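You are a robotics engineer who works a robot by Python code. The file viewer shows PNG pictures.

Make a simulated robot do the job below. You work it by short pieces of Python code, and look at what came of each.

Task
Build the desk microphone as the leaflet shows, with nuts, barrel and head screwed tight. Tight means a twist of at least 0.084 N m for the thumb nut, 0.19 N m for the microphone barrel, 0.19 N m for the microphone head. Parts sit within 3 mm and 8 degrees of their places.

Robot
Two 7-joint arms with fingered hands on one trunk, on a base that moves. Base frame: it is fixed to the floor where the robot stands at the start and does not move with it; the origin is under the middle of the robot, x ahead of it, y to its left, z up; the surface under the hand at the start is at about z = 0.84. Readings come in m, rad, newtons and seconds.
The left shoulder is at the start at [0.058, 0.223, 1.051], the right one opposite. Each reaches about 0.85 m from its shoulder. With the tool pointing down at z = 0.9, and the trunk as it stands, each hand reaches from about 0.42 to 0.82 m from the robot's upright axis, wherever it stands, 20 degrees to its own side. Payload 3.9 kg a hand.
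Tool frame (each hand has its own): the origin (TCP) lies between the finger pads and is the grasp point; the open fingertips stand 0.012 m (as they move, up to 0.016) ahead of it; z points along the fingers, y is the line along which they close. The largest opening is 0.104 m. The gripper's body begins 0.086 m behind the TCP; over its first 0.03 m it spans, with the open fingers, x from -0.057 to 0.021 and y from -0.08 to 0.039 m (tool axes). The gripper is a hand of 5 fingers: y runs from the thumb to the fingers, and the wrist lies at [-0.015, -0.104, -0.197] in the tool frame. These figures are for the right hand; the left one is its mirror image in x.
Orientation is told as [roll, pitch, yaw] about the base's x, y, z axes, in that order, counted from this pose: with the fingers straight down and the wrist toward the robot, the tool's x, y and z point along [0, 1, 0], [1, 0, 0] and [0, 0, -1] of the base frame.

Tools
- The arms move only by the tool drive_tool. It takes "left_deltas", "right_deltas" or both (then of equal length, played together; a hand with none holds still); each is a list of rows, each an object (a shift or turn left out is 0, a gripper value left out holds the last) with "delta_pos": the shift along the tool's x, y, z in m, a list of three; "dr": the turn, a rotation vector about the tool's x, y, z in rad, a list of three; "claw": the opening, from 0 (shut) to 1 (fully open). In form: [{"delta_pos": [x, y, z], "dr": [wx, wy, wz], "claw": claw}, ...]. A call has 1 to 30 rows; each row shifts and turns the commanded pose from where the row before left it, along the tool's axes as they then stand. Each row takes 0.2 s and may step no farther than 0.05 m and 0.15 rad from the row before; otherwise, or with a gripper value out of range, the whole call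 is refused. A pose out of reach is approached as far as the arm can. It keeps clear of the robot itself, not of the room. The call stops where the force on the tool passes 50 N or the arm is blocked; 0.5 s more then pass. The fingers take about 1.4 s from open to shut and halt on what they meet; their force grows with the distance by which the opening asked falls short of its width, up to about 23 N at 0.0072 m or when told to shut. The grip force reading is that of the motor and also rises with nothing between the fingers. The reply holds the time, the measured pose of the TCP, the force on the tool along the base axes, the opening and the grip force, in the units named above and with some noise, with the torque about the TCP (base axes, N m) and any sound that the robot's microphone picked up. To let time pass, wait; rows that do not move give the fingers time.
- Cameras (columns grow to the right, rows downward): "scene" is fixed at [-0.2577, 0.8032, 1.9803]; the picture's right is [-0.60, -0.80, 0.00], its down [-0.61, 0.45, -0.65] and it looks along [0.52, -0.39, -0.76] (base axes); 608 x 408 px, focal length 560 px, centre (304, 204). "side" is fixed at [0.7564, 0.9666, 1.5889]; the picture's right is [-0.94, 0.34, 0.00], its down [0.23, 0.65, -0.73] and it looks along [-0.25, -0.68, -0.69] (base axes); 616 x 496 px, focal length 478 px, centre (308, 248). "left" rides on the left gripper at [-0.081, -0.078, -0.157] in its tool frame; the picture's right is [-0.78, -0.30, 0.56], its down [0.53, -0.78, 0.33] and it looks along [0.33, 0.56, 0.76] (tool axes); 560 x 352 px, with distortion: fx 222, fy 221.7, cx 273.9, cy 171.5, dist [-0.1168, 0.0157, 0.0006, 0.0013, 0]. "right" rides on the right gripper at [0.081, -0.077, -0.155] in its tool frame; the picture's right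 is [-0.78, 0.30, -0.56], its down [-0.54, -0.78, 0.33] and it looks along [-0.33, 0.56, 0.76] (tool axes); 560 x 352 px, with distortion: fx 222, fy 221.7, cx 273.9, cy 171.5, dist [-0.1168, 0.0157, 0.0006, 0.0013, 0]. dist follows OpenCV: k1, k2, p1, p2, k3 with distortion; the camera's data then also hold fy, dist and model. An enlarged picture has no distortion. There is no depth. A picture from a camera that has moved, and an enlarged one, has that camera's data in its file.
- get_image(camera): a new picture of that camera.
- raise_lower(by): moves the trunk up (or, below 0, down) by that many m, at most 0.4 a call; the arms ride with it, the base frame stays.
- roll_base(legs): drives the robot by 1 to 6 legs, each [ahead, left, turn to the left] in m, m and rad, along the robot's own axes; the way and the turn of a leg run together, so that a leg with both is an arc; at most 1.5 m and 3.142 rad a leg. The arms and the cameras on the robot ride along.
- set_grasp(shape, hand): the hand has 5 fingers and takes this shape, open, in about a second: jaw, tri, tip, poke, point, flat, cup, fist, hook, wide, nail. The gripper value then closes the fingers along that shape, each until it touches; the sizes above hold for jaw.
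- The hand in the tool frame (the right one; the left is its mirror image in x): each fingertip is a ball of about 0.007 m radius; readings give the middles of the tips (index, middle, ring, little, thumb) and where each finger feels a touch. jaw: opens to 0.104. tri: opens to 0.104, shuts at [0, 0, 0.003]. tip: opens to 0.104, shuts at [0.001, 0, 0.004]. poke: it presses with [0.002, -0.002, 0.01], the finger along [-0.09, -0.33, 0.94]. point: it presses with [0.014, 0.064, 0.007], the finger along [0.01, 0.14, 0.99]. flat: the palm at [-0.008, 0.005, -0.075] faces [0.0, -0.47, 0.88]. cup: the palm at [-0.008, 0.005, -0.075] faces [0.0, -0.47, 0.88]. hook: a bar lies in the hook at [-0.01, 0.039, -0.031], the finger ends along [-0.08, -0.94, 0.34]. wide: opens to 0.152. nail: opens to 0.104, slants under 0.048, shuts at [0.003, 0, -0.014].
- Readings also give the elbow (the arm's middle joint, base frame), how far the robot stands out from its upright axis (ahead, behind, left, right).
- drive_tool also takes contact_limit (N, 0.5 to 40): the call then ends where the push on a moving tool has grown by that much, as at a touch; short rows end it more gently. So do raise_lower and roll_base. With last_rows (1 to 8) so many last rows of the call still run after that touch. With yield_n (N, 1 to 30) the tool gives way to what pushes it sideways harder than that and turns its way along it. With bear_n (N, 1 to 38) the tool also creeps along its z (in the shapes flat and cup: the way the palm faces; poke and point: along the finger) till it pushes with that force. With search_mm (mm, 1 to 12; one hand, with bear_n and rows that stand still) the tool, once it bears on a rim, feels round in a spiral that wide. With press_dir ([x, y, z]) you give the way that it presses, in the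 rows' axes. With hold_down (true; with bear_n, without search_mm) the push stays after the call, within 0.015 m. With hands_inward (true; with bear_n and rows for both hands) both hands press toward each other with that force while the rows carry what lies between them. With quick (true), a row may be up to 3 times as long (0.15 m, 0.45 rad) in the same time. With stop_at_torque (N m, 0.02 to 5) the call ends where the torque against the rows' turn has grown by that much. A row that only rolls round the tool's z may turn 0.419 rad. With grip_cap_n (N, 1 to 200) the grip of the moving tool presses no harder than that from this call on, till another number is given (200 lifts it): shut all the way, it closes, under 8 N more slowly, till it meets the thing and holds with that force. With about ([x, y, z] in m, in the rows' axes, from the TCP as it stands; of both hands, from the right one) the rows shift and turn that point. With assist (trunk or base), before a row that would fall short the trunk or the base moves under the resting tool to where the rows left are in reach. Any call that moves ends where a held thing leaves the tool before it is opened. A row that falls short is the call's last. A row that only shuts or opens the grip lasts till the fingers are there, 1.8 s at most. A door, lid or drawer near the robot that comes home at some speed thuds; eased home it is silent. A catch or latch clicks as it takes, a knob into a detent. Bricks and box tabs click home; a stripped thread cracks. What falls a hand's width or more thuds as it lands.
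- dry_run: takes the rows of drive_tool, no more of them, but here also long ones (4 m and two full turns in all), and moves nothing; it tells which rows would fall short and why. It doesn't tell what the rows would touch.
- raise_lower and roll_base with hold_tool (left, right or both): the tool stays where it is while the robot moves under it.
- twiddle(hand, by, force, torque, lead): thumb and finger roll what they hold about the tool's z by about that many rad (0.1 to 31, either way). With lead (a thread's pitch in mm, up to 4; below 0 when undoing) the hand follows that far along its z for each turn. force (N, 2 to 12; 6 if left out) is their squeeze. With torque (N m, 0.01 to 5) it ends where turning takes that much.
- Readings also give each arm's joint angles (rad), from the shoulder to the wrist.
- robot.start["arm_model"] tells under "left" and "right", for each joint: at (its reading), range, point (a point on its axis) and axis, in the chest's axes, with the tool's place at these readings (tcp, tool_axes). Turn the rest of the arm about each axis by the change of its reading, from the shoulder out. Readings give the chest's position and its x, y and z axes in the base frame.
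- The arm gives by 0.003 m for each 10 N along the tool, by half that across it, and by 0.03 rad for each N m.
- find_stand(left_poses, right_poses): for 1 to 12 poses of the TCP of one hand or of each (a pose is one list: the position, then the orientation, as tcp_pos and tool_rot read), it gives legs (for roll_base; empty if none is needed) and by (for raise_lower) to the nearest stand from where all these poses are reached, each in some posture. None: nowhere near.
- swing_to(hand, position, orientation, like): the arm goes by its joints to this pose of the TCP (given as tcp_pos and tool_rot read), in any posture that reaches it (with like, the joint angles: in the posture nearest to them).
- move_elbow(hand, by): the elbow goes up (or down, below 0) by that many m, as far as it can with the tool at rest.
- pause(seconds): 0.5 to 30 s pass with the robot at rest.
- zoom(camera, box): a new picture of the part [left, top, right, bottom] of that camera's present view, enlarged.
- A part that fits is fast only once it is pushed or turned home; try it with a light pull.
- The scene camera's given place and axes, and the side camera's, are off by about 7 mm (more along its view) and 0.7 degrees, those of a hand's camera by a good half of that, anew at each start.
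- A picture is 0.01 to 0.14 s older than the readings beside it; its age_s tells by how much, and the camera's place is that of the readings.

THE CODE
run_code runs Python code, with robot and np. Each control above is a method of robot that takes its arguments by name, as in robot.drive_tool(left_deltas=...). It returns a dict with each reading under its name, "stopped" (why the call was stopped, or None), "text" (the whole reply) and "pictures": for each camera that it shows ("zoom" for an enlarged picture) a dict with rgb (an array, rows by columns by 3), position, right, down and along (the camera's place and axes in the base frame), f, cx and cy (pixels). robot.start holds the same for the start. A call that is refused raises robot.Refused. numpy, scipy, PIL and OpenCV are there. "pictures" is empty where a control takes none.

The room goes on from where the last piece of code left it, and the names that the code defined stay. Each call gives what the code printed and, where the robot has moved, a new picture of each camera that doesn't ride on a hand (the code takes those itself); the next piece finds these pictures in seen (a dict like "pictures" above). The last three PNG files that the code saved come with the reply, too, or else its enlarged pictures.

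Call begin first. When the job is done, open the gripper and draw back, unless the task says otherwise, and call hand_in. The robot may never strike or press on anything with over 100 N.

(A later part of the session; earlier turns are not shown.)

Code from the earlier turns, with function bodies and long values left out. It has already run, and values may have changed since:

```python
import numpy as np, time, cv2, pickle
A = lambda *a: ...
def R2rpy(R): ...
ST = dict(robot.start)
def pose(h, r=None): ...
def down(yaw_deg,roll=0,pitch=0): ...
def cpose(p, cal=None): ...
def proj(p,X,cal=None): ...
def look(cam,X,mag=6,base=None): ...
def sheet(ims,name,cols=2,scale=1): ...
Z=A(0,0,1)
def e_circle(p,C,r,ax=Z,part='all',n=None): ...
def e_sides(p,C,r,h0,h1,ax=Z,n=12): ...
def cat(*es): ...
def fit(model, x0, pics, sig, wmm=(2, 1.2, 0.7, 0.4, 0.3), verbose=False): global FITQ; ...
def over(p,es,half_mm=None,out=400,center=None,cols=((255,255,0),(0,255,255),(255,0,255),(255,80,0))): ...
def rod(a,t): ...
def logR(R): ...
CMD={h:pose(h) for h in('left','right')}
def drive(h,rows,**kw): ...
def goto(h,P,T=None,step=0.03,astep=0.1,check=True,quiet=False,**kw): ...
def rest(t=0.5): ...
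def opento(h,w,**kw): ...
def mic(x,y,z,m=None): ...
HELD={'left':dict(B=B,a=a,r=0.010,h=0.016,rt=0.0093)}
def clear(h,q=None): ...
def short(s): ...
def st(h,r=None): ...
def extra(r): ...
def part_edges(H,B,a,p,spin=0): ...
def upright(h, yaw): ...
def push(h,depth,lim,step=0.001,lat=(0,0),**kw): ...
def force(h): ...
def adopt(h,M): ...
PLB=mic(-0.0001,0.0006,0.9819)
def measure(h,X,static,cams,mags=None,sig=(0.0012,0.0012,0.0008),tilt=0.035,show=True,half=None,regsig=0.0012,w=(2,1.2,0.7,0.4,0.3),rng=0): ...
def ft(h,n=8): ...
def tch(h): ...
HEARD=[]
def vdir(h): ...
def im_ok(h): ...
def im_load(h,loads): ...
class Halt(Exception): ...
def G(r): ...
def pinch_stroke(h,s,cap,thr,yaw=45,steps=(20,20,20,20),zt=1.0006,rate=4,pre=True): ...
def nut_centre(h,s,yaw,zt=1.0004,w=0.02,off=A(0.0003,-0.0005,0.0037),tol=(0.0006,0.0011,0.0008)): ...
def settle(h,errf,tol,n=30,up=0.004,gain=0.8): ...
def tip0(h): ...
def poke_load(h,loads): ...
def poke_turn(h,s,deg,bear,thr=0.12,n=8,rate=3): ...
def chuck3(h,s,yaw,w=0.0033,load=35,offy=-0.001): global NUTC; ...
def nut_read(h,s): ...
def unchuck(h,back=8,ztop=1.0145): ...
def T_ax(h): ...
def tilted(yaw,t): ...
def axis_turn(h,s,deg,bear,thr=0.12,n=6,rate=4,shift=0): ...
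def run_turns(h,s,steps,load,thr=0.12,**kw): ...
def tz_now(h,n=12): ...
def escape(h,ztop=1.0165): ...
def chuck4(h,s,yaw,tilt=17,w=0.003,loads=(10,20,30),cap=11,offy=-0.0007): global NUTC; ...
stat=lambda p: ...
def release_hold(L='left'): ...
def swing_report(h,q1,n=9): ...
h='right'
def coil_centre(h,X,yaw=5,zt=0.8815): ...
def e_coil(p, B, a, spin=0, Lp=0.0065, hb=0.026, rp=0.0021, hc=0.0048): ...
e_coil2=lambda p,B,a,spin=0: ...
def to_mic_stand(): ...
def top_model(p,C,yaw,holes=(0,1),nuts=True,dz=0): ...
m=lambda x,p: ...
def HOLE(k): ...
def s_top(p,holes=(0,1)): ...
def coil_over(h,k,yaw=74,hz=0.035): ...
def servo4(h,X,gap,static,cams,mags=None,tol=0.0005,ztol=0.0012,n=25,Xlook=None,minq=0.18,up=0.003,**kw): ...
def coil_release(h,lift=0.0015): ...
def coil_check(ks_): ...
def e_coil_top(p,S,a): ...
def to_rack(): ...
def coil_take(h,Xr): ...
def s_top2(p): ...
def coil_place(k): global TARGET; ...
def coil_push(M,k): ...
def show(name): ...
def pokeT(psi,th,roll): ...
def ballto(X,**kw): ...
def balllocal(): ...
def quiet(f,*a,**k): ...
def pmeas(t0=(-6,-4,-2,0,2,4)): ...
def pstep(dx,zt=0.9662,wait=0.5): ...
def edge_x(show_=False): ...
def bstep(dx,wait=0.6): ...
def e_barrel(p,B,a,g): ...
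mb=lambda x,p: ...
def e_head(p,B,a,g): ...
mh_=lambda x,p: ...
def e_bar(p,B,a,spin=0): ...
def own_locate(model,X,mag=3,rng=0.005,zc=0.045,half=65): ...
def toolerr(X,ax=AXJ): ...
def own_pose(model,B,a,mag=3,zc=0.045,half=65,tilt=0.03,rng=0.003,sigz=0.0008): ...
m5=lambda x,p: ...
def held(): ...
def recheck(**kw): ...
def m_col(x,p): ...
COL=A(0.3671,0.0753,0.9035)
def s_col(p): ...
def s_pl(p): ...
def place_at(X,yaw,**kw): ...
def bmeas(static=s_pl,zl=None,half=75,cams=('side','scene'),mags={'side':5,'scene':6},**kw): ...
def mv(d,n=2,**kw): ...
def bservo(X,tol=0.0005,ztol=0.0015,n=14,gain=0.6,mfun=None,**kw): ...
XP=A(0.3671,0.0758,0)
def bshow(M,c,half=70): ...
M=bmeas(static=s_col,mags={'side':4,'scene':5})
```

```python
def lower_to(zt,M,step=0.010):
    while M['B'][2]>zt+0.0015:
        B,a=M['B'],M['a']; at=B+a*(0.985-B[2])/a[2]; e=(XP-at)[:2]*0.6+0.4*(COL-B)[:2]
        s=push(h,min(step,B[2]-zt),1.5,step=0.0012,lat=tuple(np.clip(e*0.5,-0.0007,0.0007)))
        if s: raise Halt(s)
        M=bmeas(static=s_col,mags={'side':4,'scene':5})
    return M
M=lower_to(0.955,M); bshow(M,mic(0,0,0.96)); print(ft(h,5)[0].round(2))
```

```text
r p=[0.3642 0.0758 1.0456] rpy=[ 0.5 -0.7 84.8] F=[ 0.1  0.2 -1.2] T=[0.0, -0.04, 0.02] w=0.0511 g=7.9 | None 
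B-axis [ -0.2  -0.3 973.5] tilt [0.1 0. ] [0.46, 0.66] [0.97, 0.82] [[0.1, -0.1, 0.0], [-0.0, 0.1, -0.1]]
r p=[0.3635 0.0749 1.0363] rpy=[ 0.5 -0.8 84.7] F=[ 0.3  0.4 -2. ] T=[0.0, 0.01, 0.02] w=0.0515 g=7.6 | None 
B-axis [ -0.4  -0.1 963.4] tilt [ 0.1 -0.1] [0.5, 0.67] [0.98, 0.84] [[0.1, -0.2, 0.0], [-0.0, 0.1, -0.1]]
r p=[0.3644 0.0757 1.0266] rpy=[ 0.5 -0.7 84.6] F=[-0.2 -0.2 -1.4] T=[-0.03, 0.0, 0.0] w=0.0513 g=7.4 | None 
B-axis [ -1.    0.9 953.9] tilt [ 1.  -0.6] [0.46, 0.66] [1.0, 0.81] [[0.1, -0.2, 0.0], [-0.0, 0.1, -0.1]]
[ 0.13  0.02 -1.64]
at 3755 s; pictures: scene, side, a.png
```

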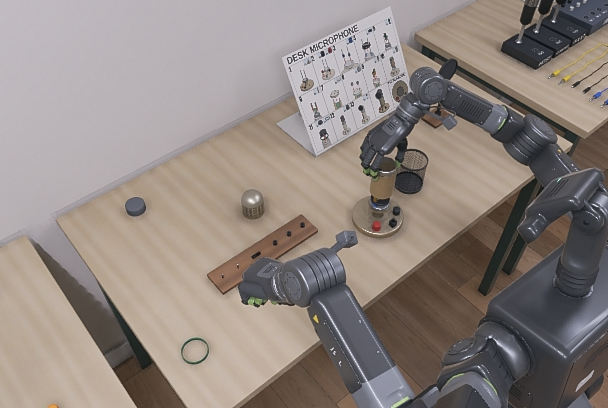

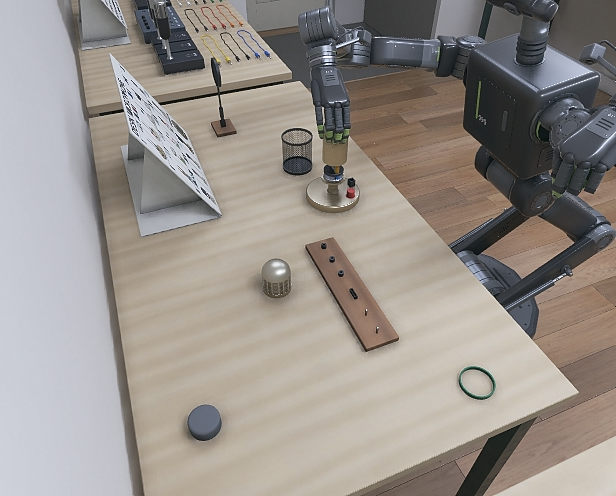

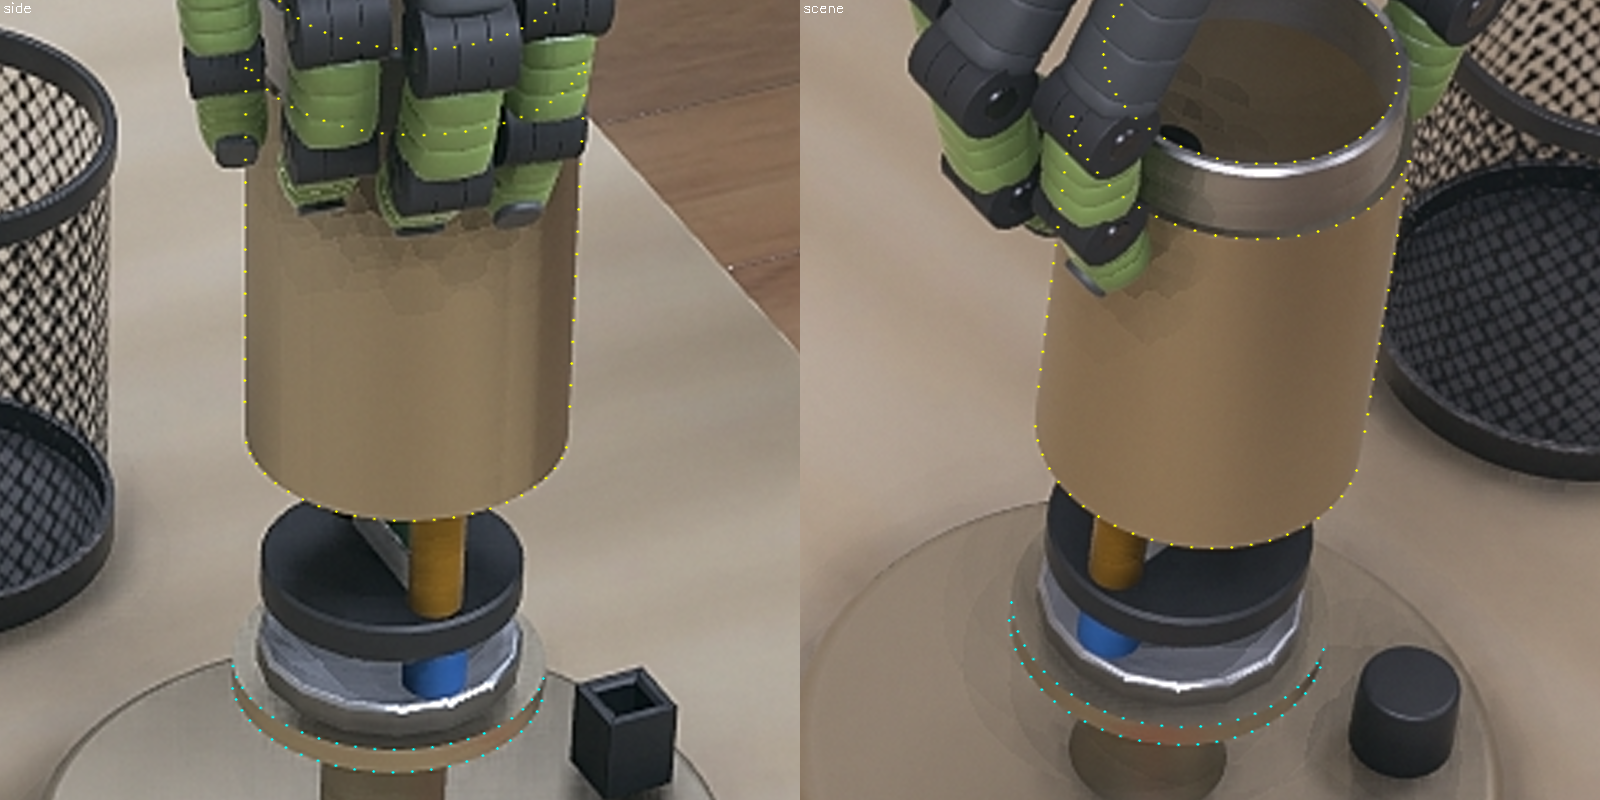

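```python
md_=lambda x,p:cat(e_circle(p,A(x[0],x[1],x[2]),x[3],Z,'near'),e_sides(p,A(x[0],x[1],x[2]),x[3],0.001,0.006,Z,5))
xd=fit(md_,A(COL[0],COL[1],0.9198,0.0243),M['pics'],[0.001,0.001,0.0005,0.0008]); print(xd.round(4),FITQ)
M=lower_to(0.932,M)
XD=A(xd[0],xd[1],0)*0.6+A(COL[0],COL[1],0)*0.4
M=bservo(XD+Z*0.931,tol=0.0006,ztol=0.002,gain=0.4,n=8,static=s_col,mags={'side':4,'scene':5}); print(st(h)); bshow(M,mic(0,0,0.95))
```

```text
[0.3674 0.0755 0.9197 0.0243] [0.97, 0.97]
r p=[0.3655 0.0753 1.0173] rpy=[ 0.5 -0.8 84.7] F=[-0.3  0.  -1.7] T=[-0.03, -0.03, 0.02] w=0.0512 g=7.7 | None 
B-axis [ -0.3   1.5 944.6] tilt [ 1.  -0.7] [0.5, 0.66] [0.99, 0.8] [[0.1, -0.2, 0.1], [-0.0, 0.1, -0.1]]
r p=[0.3648 0.075  1.0067] rpy=[ 0.5 -0.7 84.6] F=[ 0.3  0.5 -1.3] T=[0.03, -0.01, -0.01] w=0.0515 g=7.7 | None 
B-axis [  0.1   0.1 934. ] tilt [-0.4 -0.4] [0.47, 0.63] [0.98, 0.8] [[0.1, -0.2, 0.0], [-0.0, 0.1, -0.1]]
r p=[0.3653 0.0758 1.0048] rpy=[ 0.5 -0.7 84.7] F=[ 0.1 -0.  -1.5] T=[0.02, 0.0, 0.02] w=0.0515 g=7.9 | None 
B-axis [  0.9   1.  932.3] tilt [-0.1 -0.4] [0.46, 0.61] [0.99, 0.8] [[0.1, -0.2, 0.0], [-0.0, 0.1, -0.1]]
B-axis [  0.8   0.5 931.6] tilt [-0.1 -0.4] [0.46, 0.61] [0.98, 0.79] [[0.1, -0.1, 0.1], [-0.0, 0.1, -0.1]]
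B-axis [ -0.8   1.7 932. ] tilt [ 0.9 -0.8] [0.45, 0.63] [0.97, 0.79] [[0.1, -0.2, 0.1], [-0.0, 0.1, -0.1]]
B-axis [ -0.4   0.8 931.8] tilt [ 0.8 -0.7] [0.46, 0.63] [0.96, 0.81] [[0.1, -0.2, 0.1], [-0.0, 0.1, -0.1]]
B-axis [ -0.5   0.2 932.1] tilt [ 0.8 -0.7] [0.46, 0.65] [0.97, 0.81] [[0.1, -0.2, 0.1], [-0.0, 0.1, -0.1]]
B-axis [ -0.3   0.3 930.9] tilt [ 1.  -0.9] [0.47, 0.64] [0.98, 0.79] [[0.1, -0.2, 0.1], [-0.0, 0.1, -0.1]]
r p=[0.3658 0.0747 1.0027] rpy=[ 0.5 -0.8 84.7] F=[-0.5  0.9 -1.4] T=[-0.03, 0.0, -0.03] w=0.0513 g=7.5
at 3768 s; pictures: scene, side, a.png
```

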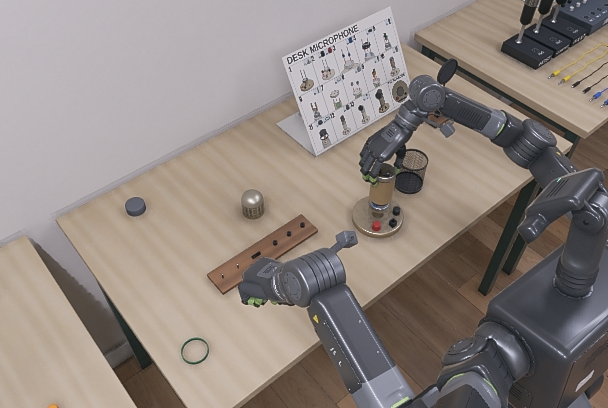

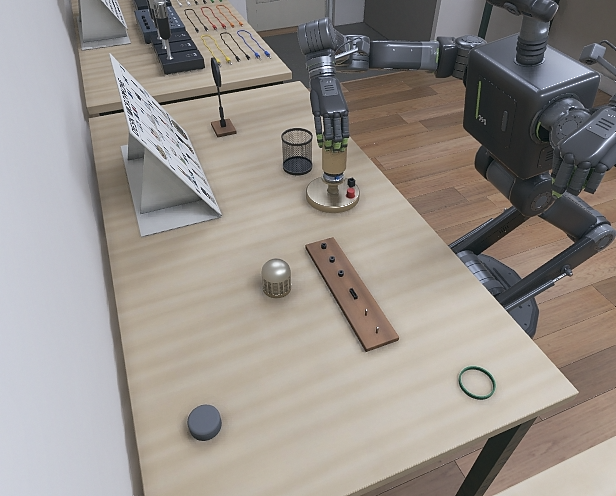

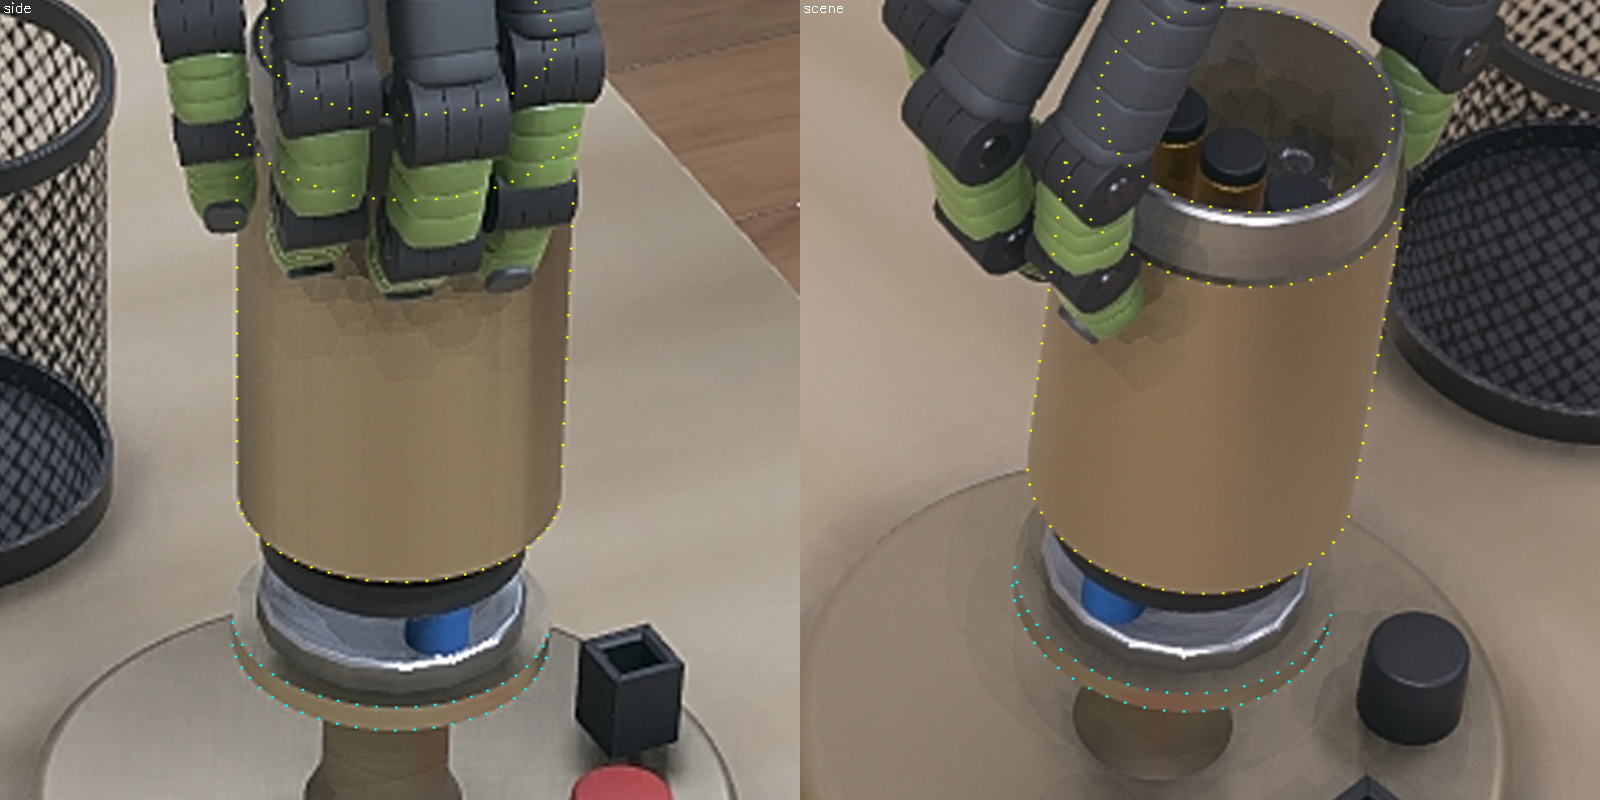

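```python
s=push(h,0.009,1.5,step=0.001); M=bmeas(static=s_col,mags={'side':4,'scene':5}); print(ft(h,5)[0].round(2))
if not s:
    M=lower_to(0.9135,M); print(ft(h,5)[0].round(2))
bshow(M,mic(0,0,0.945))
```

```text
r p=[0.3658 0.0741 0.9931] rpy=[ 0.4 -0.8 84.7] F=[ 1.   0.8 -1.3] T=[0.03, 0.02, 0.01] w=0.0513 g=7.5 | None 
B-axis [ -0.2   0.6 921. ] tilt [ 0.  -0.7] [0.46, 0.6] [0.92, 0.78] [[0.1, -0.1, 0.1], [-0.0, 0.1, -0.1]]
[ 0.57  1.33 -1.29]
r p=[0.3661 0.0758 0.987 ] rpy=[ 0.6 -0.7 84.7] F=[ 0.  -0.  -1.5] T=[0.01, -0.01, -0.03] w=0.0514 g=8.2 | None 
B-axis [  1.    1.1 914. ] tilt [ 0.1 -0.4] [0.45, 0.6] [0.96, 0.87] [[0.1, -0.2, 0.1], [0.0, 0.1, -0.1]]
[-0.13 -0.08 -1.7 ]
at 3776 s; pictures: scene, side, a.png
```

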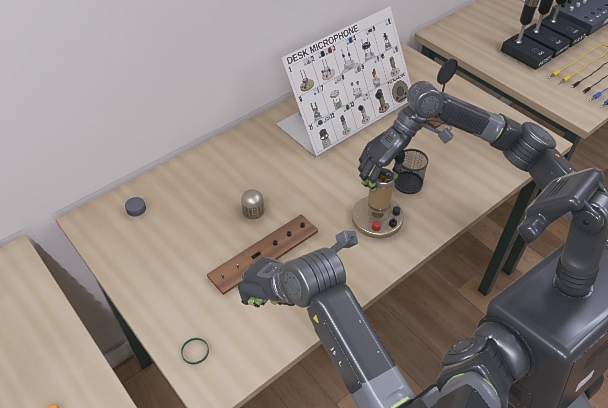

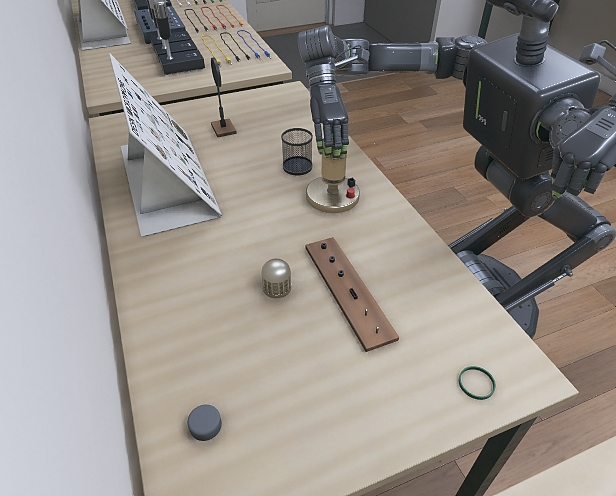

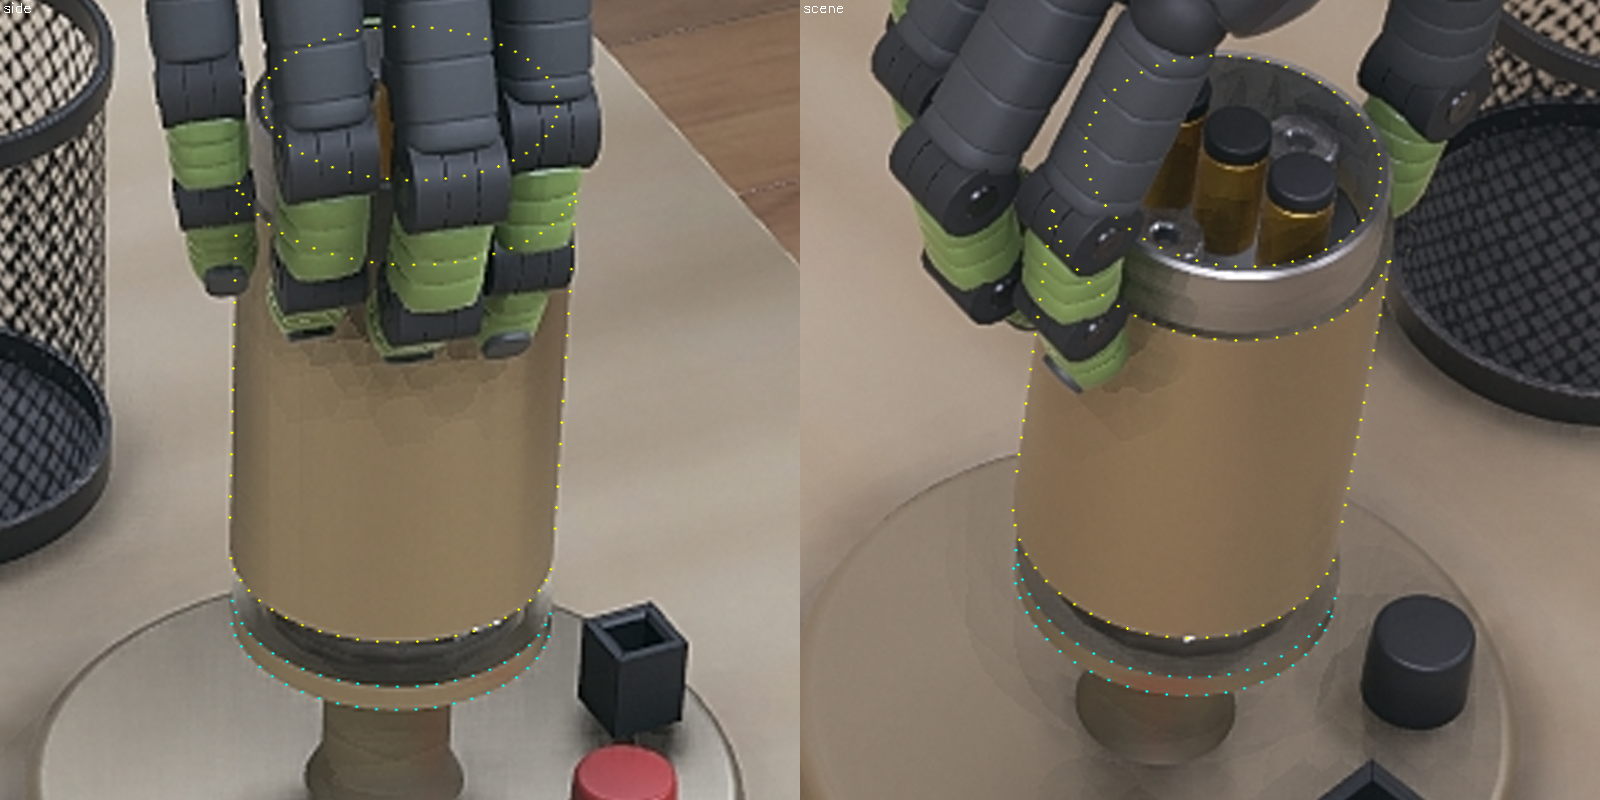

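```python
s=push(h,0.011,2.0,step=0.0007,lat=(-0.0005,-0.0004)); M=bmeas(static=s_col,mags={'side':5,'scene':6},zl=0.94); print(ft(h,5)[:2])
bshow(M,mic(0,0,0.935),half=55); print(HEARD)
```

```text
r p=[0.3651 0.0746 0.9793] rpy=[ 0.6 -0.7 84.7] F=[-0.5  1.6 -2. ] T=[-0.01, 0.01, 0.05] w=0.0514 g=8.1 | stopped in row 12 (right hand): touch 
B-axis [ -0.   -0.1 906.5] tilt [ 0.1 -0. ] [0.46, 0.61] [0.94, 0.86] [[0.0, -0.1, 0.0], [-0.0, 0.1, -0.1]]
(array([-0.232,  1.852, -2.396]), array([-0.038, -0.008,  0.014]))
[]
at 3781 s; pictures: scene, side, a.png
```

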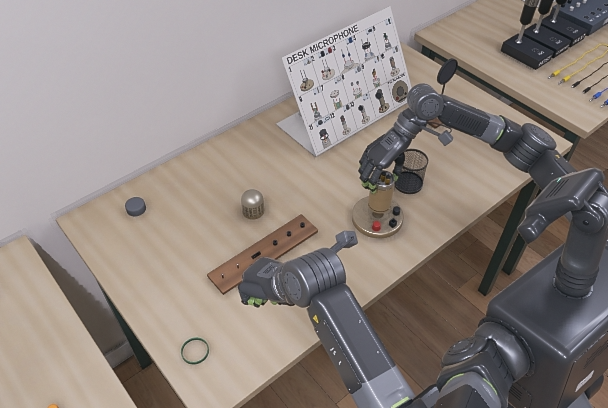

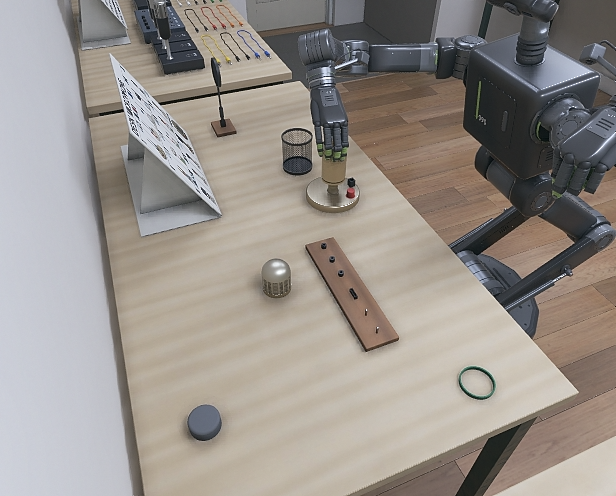

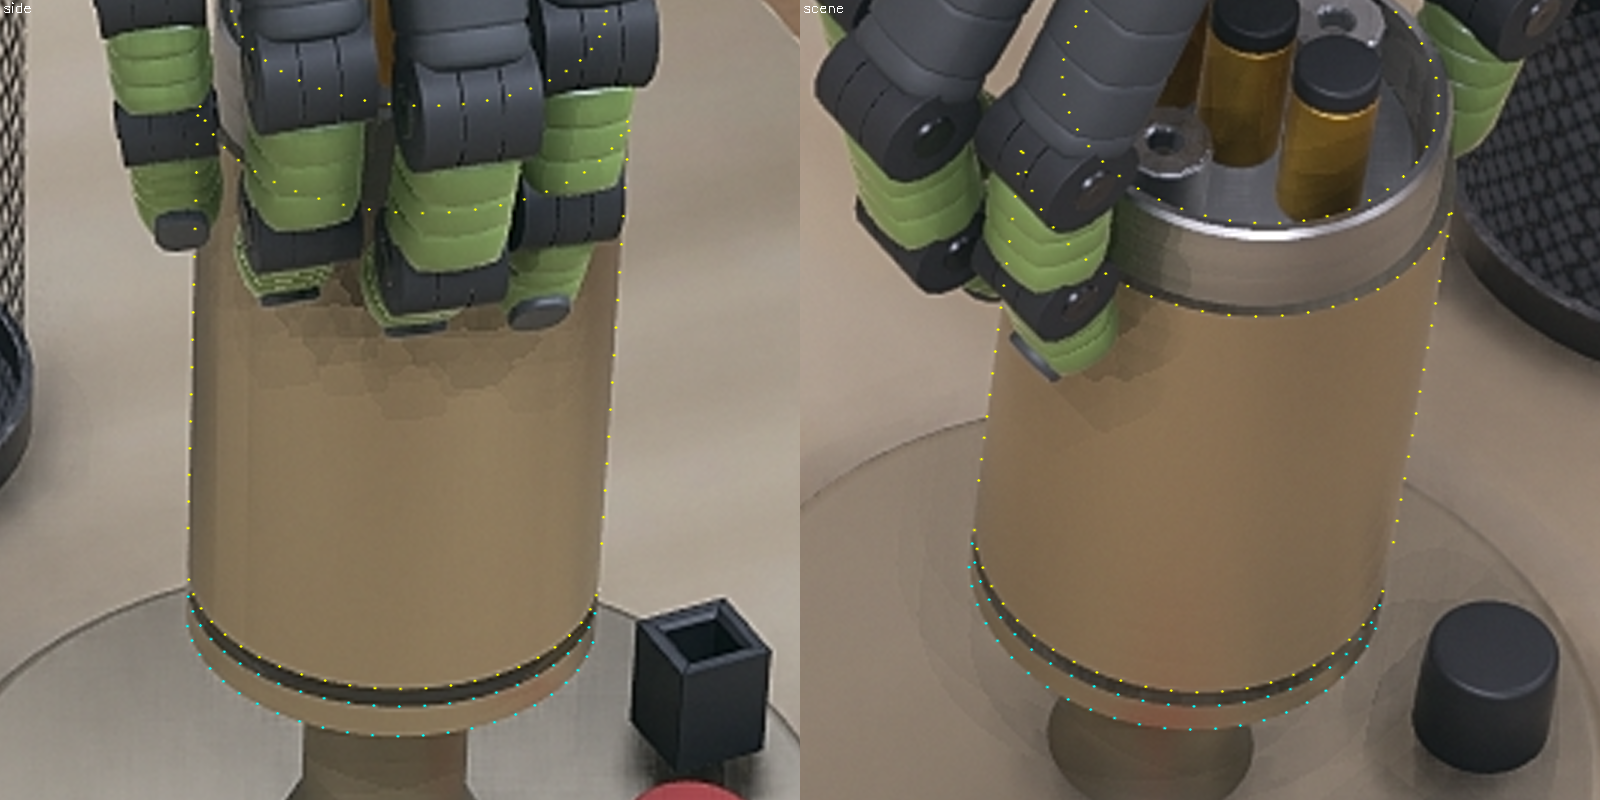

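```python
def lnull(thr=0.7,k=0.0002,n=5,fz=None):
    for i in range(n):
        F=ft(h,3)[0]
        ez=0 if fz is None else F[2]-fz
        if np.linalg.norm(F[:2])<thr and abs(ez)<1.5: break
        mv(np.clip(A(F[0]*k,F[1]*k,ez*0.00025),-0.0008,0.0008)); rest(0.5)
    return F
def axnow(C=None):
    C=COL if C is None else C
    P,T=pose(h); return T.T@(A(C[0],C[1],P[2])-P)
def turn(deg,ax,thr=None,rate=4,dz=0,lat=(0,0),**kw):
    # clockwise from above for deg>0, about the vertical through the tool point ax
    P,T=CMD[h]; n=int(np.ceil(abs(deg)/rate)); R=rod(Z,-np.radians(deg)/n); C=P+T@ax; rows=[]
    for i in range(n):
        P2=C+R@(P-C)+A(lat[0],lat[1],-dz)/n; C=C+A(lat[0],lat[1],-dz)/n; T2=R@T
        rows.append({'delta_pos':(T.T@(P2-P)).tolist(),'dr':logR(T.T@T2).tolist()}); P,T=P2,T2
    if thr: kw['stop_at_torque']=thr
    r=drive(h,rows,**kw); return r
def tz_axis(C=None,n=5):
    C=COL if C is None else C
    F,Tq,_=ft(h,n); P,T=pose(h); return F,Tq[2]+np.cross(P-C,F)[2]
def yawnow(): return np.degrees(R2rpy(pose(h)[1])[2])
def gapm():
    M=quiet(bmeas,static=s_col,mags={'side':5,'scene':6},zl=0.94); return M
F=lnull(fz=-0.5); print(F.round(2),axnow().round(4))
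AXB=axnow()
for i in range(3):
    r=turn(20,AXB,thr=0.12,dz=0.0001); s=r['stopped']; e=extra(r); rest(); F,tz=tz_axis(); M=gapm()
    print('yaw',round(yawnow(),1),'F',F.round(1),'tz',round(tz,3),'B',((M['B']-COL)*1000).round(2),'ax',(axnow()*1000).round(1),'z',round(pose(h)[0][2],4),short(s),e)
    if s: break
    lnull(thr=1.0,fz=-0.3)
bshow(M,mic(0,0,0.935),half=55)
```

```text
[-0.4   2.4  -0.27] [-0.0016  0.0009 -0.    ]
yaw 65.0 F [ 0.5 -0.9 -2.7] tz 0.041 B [ 0.   -0.01  2.95] ax [-1.9 -0.3 -0. ] z 0.9787 None 
yaw 45.1 F [-0.9 -1.4 -2.6] tz 0.034 B [-0.29  0.64  3.04] ax [-0.1 -0.1 -0. ] z 0.9793 None 
yaw 25.2 F [-1.1 -0.6 -2.2] tz 0.042 B [-0.04  0.03  2.88] ax [-2.8  0.3 -0. ] z 0.9785 None
at 3835 s; pictures: scene, side, a.png
```

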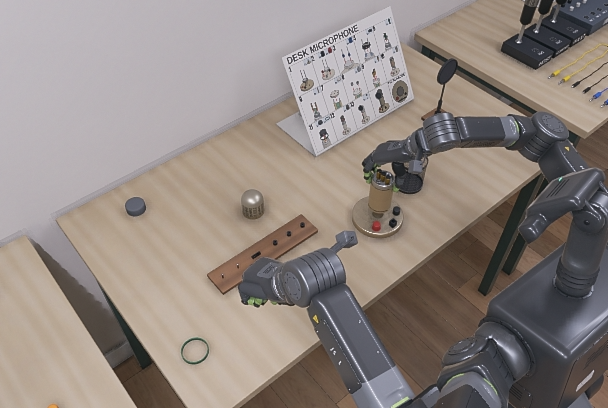

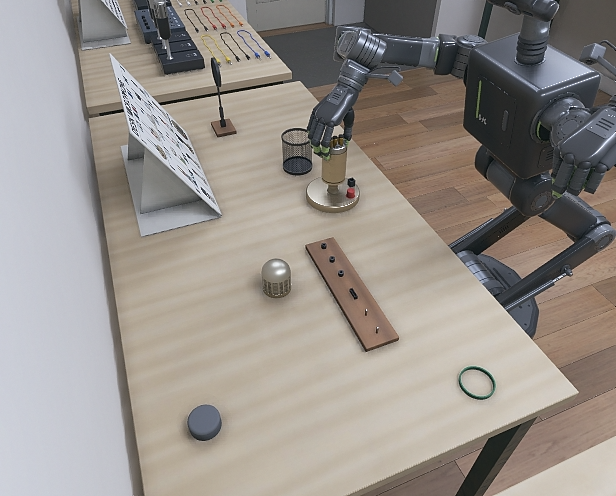

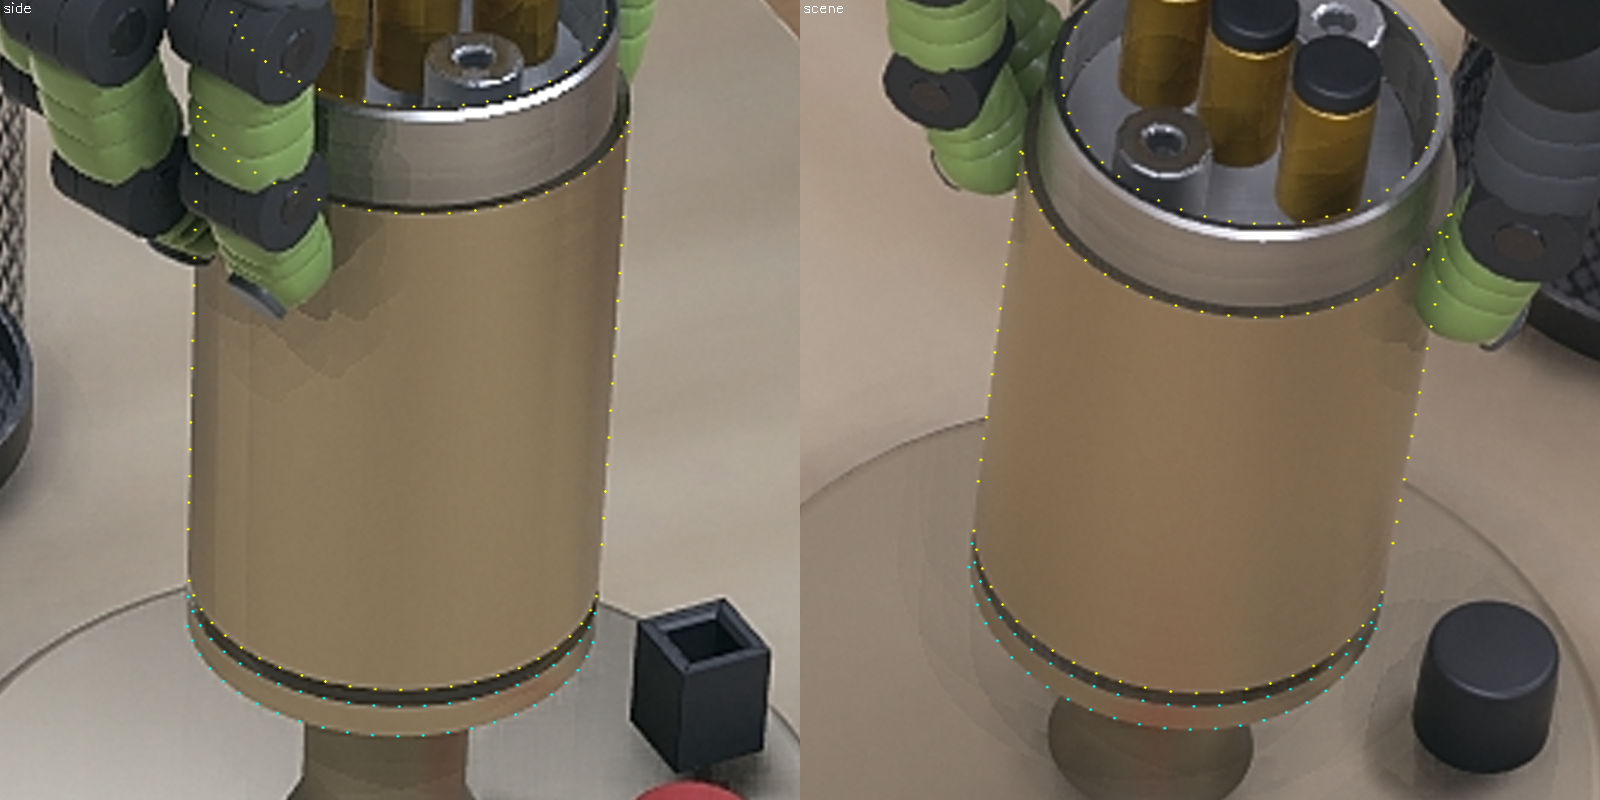

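```python
def gap_px(Cz,r=0.0295,cam='side',zlo=-0.003,zhi=0.008,show_=False):
    p=look(cam,Cz,6); o,_=cpose(p); ph=np.arctan2(o[1]-Cz[1],o[0]-Cz[0]); zs=np.arange(zlo,zhi,0.0001); prof=0
    g=cv2.cvtColor(p['rgb'],cv2.COLOR_RGB2GRAY).astype(np.float32)
    for t in np.linspace(-0.35,0.35,15):
        X=Cz+r*A(np.cos(ph+t),np.sin(ph+t),0)+np.outer(zs,Z); uv=proj(p,X).astype(np.float32)
        prof=prof+cv2.remap(g,uv[None,:,0],uv[None,:,1],cv2.INTER_CUBIC)[0]/15
    if show_: print(prof[::2].astype(int).tolist())
    return zs,prof
def gap_b(show_=False):
    zs,pr=gap_px(COL,show_=show_); hi=np.median(pr[zs>0.005]); lo=np.median(pr[zs<-0.0012]); d=np.clip((min(hi,lo)-pr),0,None); m=(zs>-0.001)&(zs<0.0045)
    return d[m].sum()*0.1/(min(hi,lo)-GDARK)
GDARK=50
print(gap_b(True))
AXB=A(-0.0018,0.0003,0)
opento(h,0.049,grip_cap_n=4); rest(); print(st(h),tch(h))
r=turn(58,AXB,thr=0.12,dz=0.0002); s=r['stopped']; e=extra(r); rest(); F,tz=tz_axis()
print('yaw',round(yawnow(),1),'F',F.round(1),'tz',round(tz,3),'gap',round(gap_b(),2),'ax',(axnow()*1000).round(1),'z',round(pose(h)[0][2],4),short(s),e,ST['right_joint angles'],clear(h))
```

```text
[115, 115, 115, 115, 115, 115, 115, 115, 115, 115, 116, 120, 127, 127, 108, 76, 47, 39, 45, 51, 53, 54, 54, 54, 54, 52, 48, 41, 46, 71, 105, 129, 132, 124, 119, 118, 118, 118, 118, 118, 118, 118, 118, 118, 119, 118, 118, 118, 118, 119, 118, 118, 118, 118, 118]
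2.9214354
r p=[0.3648 0.0754 0.9797] rpy=[ 0.6 -0.9 25.2] F=[ 0.7  2.4 -1.5] T=[0.0, -0.01, -0.01] w=0.0521 g=3.9 [[5.7, 29.2, 3.6], [-8.3, 27.9, 3.5], None, None, [0.3, -27.6, 2.5]]
yaw -33.1 F [-1.2 -1.   0.1] tz 0.046 gap 2.75 ax [ 0.9 -0.   0. ] z 0.9786 None  [2.061, 0.136, -1.538, 1.506, 1.234, -1.868, 1.827] mic 112mm
at 3842 s; pictures: scene, side, 7482_zoom.png, 7492_zoom.png
```

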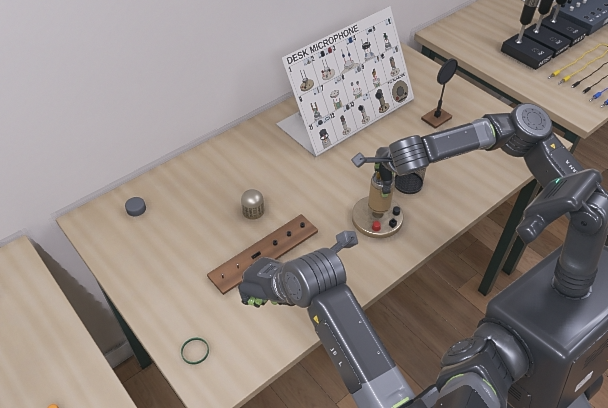

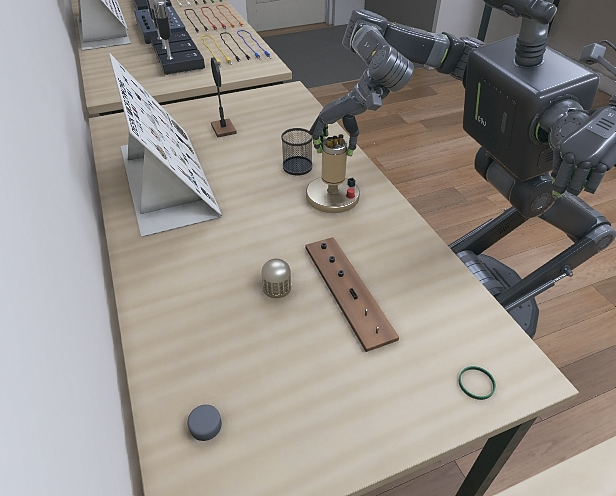

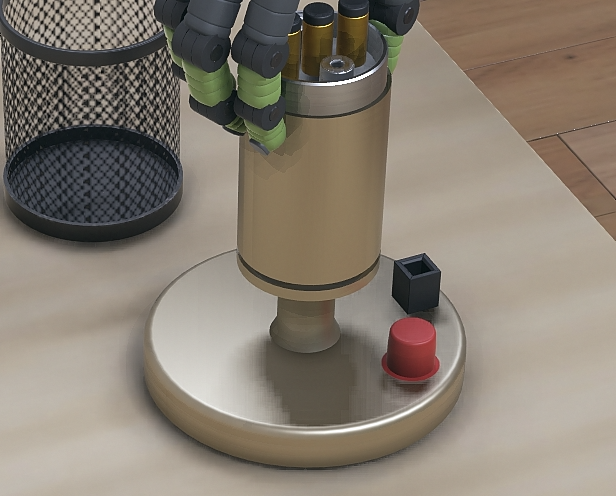

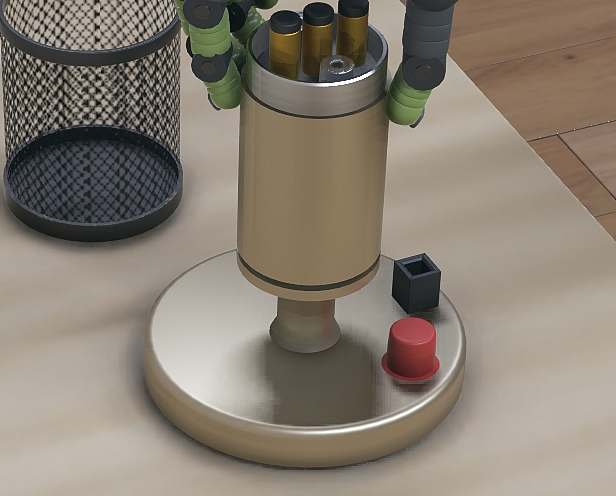

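```python
AXB=A(-0.0018,0.0003,0)
def regrip(yaw,zt,C=None,ax=None,wopen=0.071,wpre=0.0615,w=0.049,cap=4,tol=(0.0012,0.0005,0.002),close=True):
    C=COL if C is None else C; ax=AXB if ax is None else ax
    opento(h,wopen); rest(0.5)
    y0=np.degrees(R2rpy(CMD[h][1])[2])
    if abs(yaw-y0)>3: G(turn(y0-yaw,ax,rate=8))
    T=down(yaw); G(goto(h,A(C[0],C[1],zt)-T@ax,T,quiet=True)); rest()
    for i in range(20):
        P,T=pose(h); e=T.T@(A(C[0],C[1],zt)-P)-ax
        if (np.abs(e)<tol).all(): break
        G(drive(h,[{'delta_pos':(e*0.25).tolist()}]*2+[{}])); rest()
    if close:
        opento(h,wpre); opento(h,w,grip_cap_n=cap); rest(0.6)
    print('regrip',i,(e*1000).round(1),'F',force(h).round(1),'g',ST['right_finger_force'],[t is not None for t in tch(h)])
def stroke_b(deg=125,zt=0.978,thr=0.10,yaw=92,cap=4,gapf=None,C=None,**kw):
    regrip(yaw,zt,cap=cap,C=C,**kw)
    r=turn(deg,axnow(C)*0.5+AXB*0.5,thr=thr,rate=4.3,dz=0.001*deg/360); s=r['stopped']; e=extra(r); rest(); F,tz=tz_axis(C)
    print('  yaw',round(yawnow(),1),'F',F.round(1),'tz',round(tz,3),'gap',round((gapf or gap_b)(),2),'ax',(axnow(C)*1000).round(1),'z',round(pose(h)[0][2],4),short(s),e); return s
for i in range(2):
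    if stroke_b(): break
M=gapm(); print(M['reg'],((M['B']-COL)*1000).round(2)); bshow(M,mic(0,0,0.945),half=75)
```

```text
regrip 3 [ 0.4 -0.1  0.2] F [-0.3 -0.5 -0.3] g 4.1 [True, True, False, False, True]
  yaw -32.9 F [0.3 0.1 0.1] tz 0.003 gap 2.49 ax [-1.9  1.7  0. ] z 0.9766 None 
regrip 6 [-0.1  0.2 -0.8] F [0.5 0.9 0.9] g 4.2 [True, True, False, False, True]
  yaw -33.1 F [1.2 1.2 1.6] tz -0.02 gap 2.19 ax [-0.5  1.2 -0. ] z 0.9774 None 
[[0.1, -0.1, 0.1], [-0.1, 0.1, -0.1]] [-0.09 -0.07  1.99]
at 3889 s; pictures: scene, side, a.png
```

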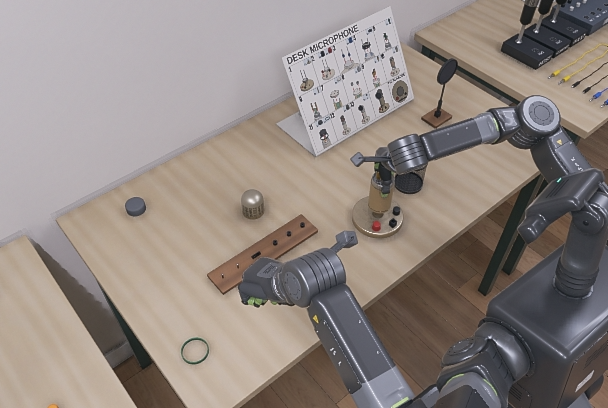

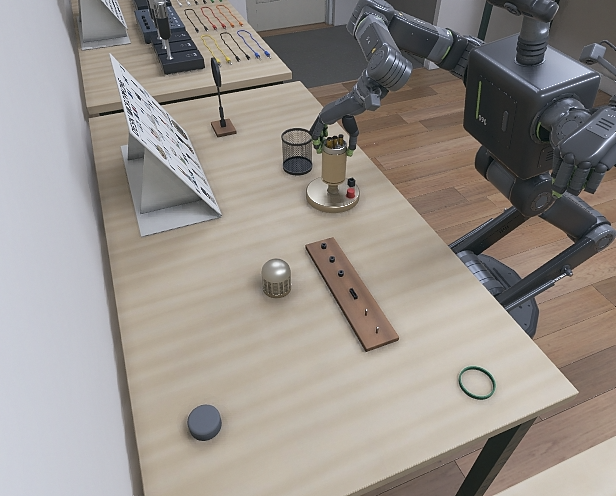

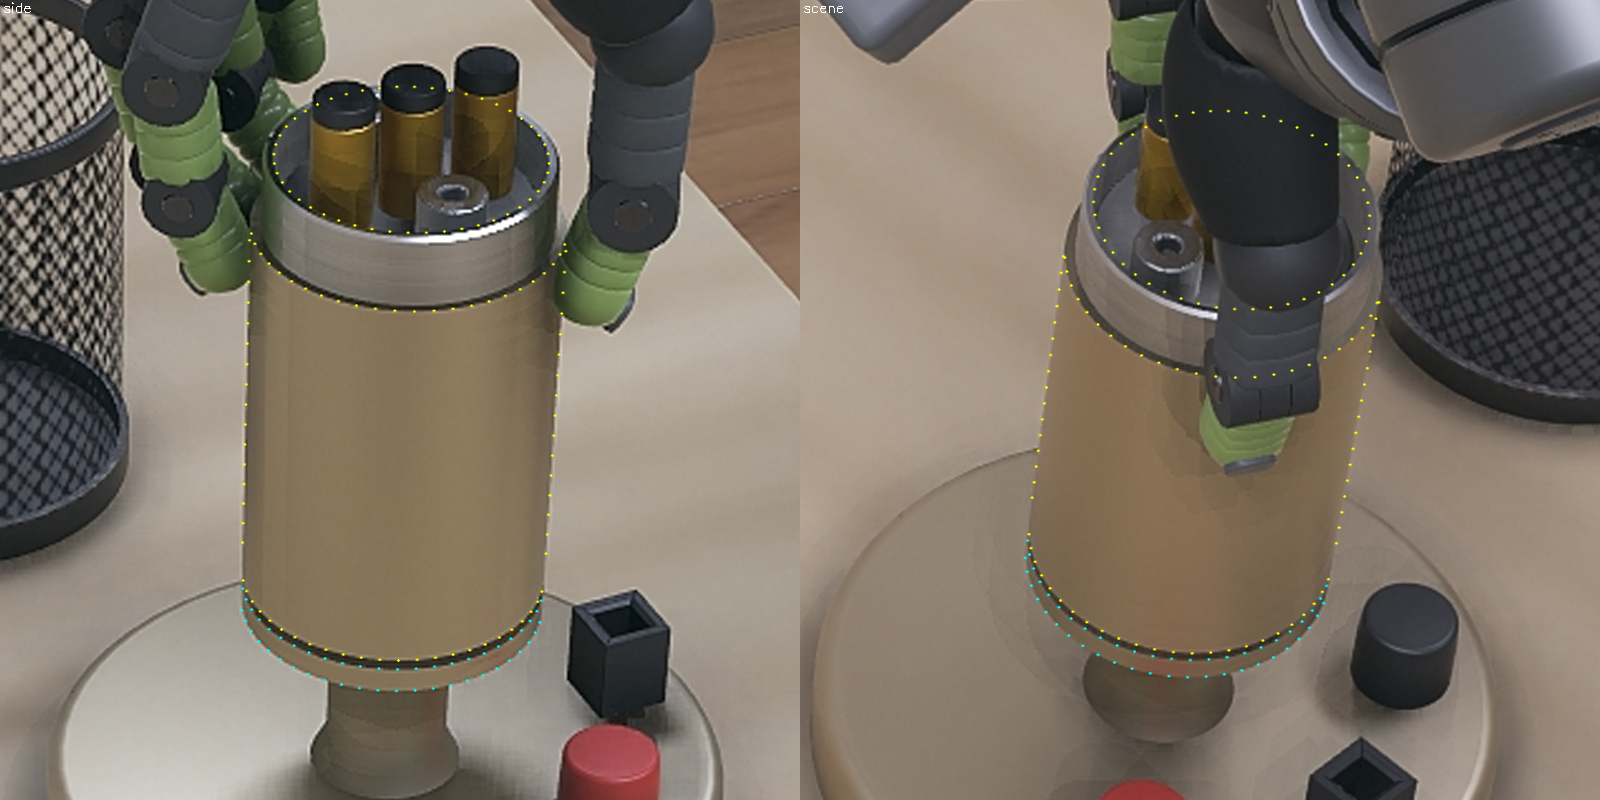

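```python
for i in range(8):
    s=stroke_b(zt=0.977)
    if s: break
M=gapm(); print(M['reg'],((M['B']-COL)*1000).round(2)); bshow(M,mic(0,0,0.945),half=75); print(HEARD)
```

```text
regrip 0 [-0.2  0.4 -0.3] F [0.  0.4 0.2] g 3.7 [True, True, False, False, True]
  yaw -33.4 F [-2.2  2.1 -0.9] tz -0.033 gap 1.88 ax [-1.   0.2  0. ] z 0.9772 None 
regrip 3 [0.1 0.4 0.7] F [0.3 0.4 0.1] g 3.6 [True, True, False, False, True]
  yaw -33.4 F [-2.   1.3 -0.4] tz 0.036 gap 1.58 ax [-0.9  0.   0. ] z 0.9772 None 
regrip 1 [ 0.7 -0.3  0.7] F [-0.1  1.   0.1] g 3.7 [True, True, False, False, True]
  yaw -33.3 F [-2.9 -1.4 -0.2] tz 0.037 gap 1.3 ax [-0.4  0.7  0. ] z 0.9783 None 
regrip 6 [ 0.1  0.4 -0.6] F [0.  0.3 0.5] g 4.0 [True, True, False, False, True]
  yaw -33.1 F [-0.3 -0.4  0.7] tz 0.044 gap 0.99 ax [-1.6  0.8 -0. ] z 0.9778 None 
regrip 5 [-1.1  0.1 -0.2] F [ 0.4  0.  -0.1] g 3.9 [True, True, False, False, True]
  yaw -32.8 F [-2.3  0.5 -0.1] tz 0.038 gap 0.67 ax [-3.4  0.1  0. ] z 0.9772 None 
regrip 2 [-0.2  0.1 -0.6] F [-0.1  0.6  0.2] g 3.8 [True, True, False, False, True]
  yaw -33.2 F [-2.9  1.  -0.9] tz 0.035 gap 0.17 ax [ 0.2 -0.2 -0. ] z 0.9771 None 
regrip 14 [-0.2 -0.5  0.5] F [ 0.1  1.6 -0.1] g 4.1 [True, True, False, False, True]
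  yaw 75.7 F [-1.1  0.9 -0.2] tz 0.055 gap 0.16 ax [-1.6  0.3 -0. ] z 0.9762 stopped in row 5 (right hand): the torque grew by the amount asked 
[[0.2, -0.1, 0.0], [0.0, 0.1, -0.1]] [ 0.05 -0.16  0.38]
[]
at 4048 s; pictures: scene, side, a.png
```

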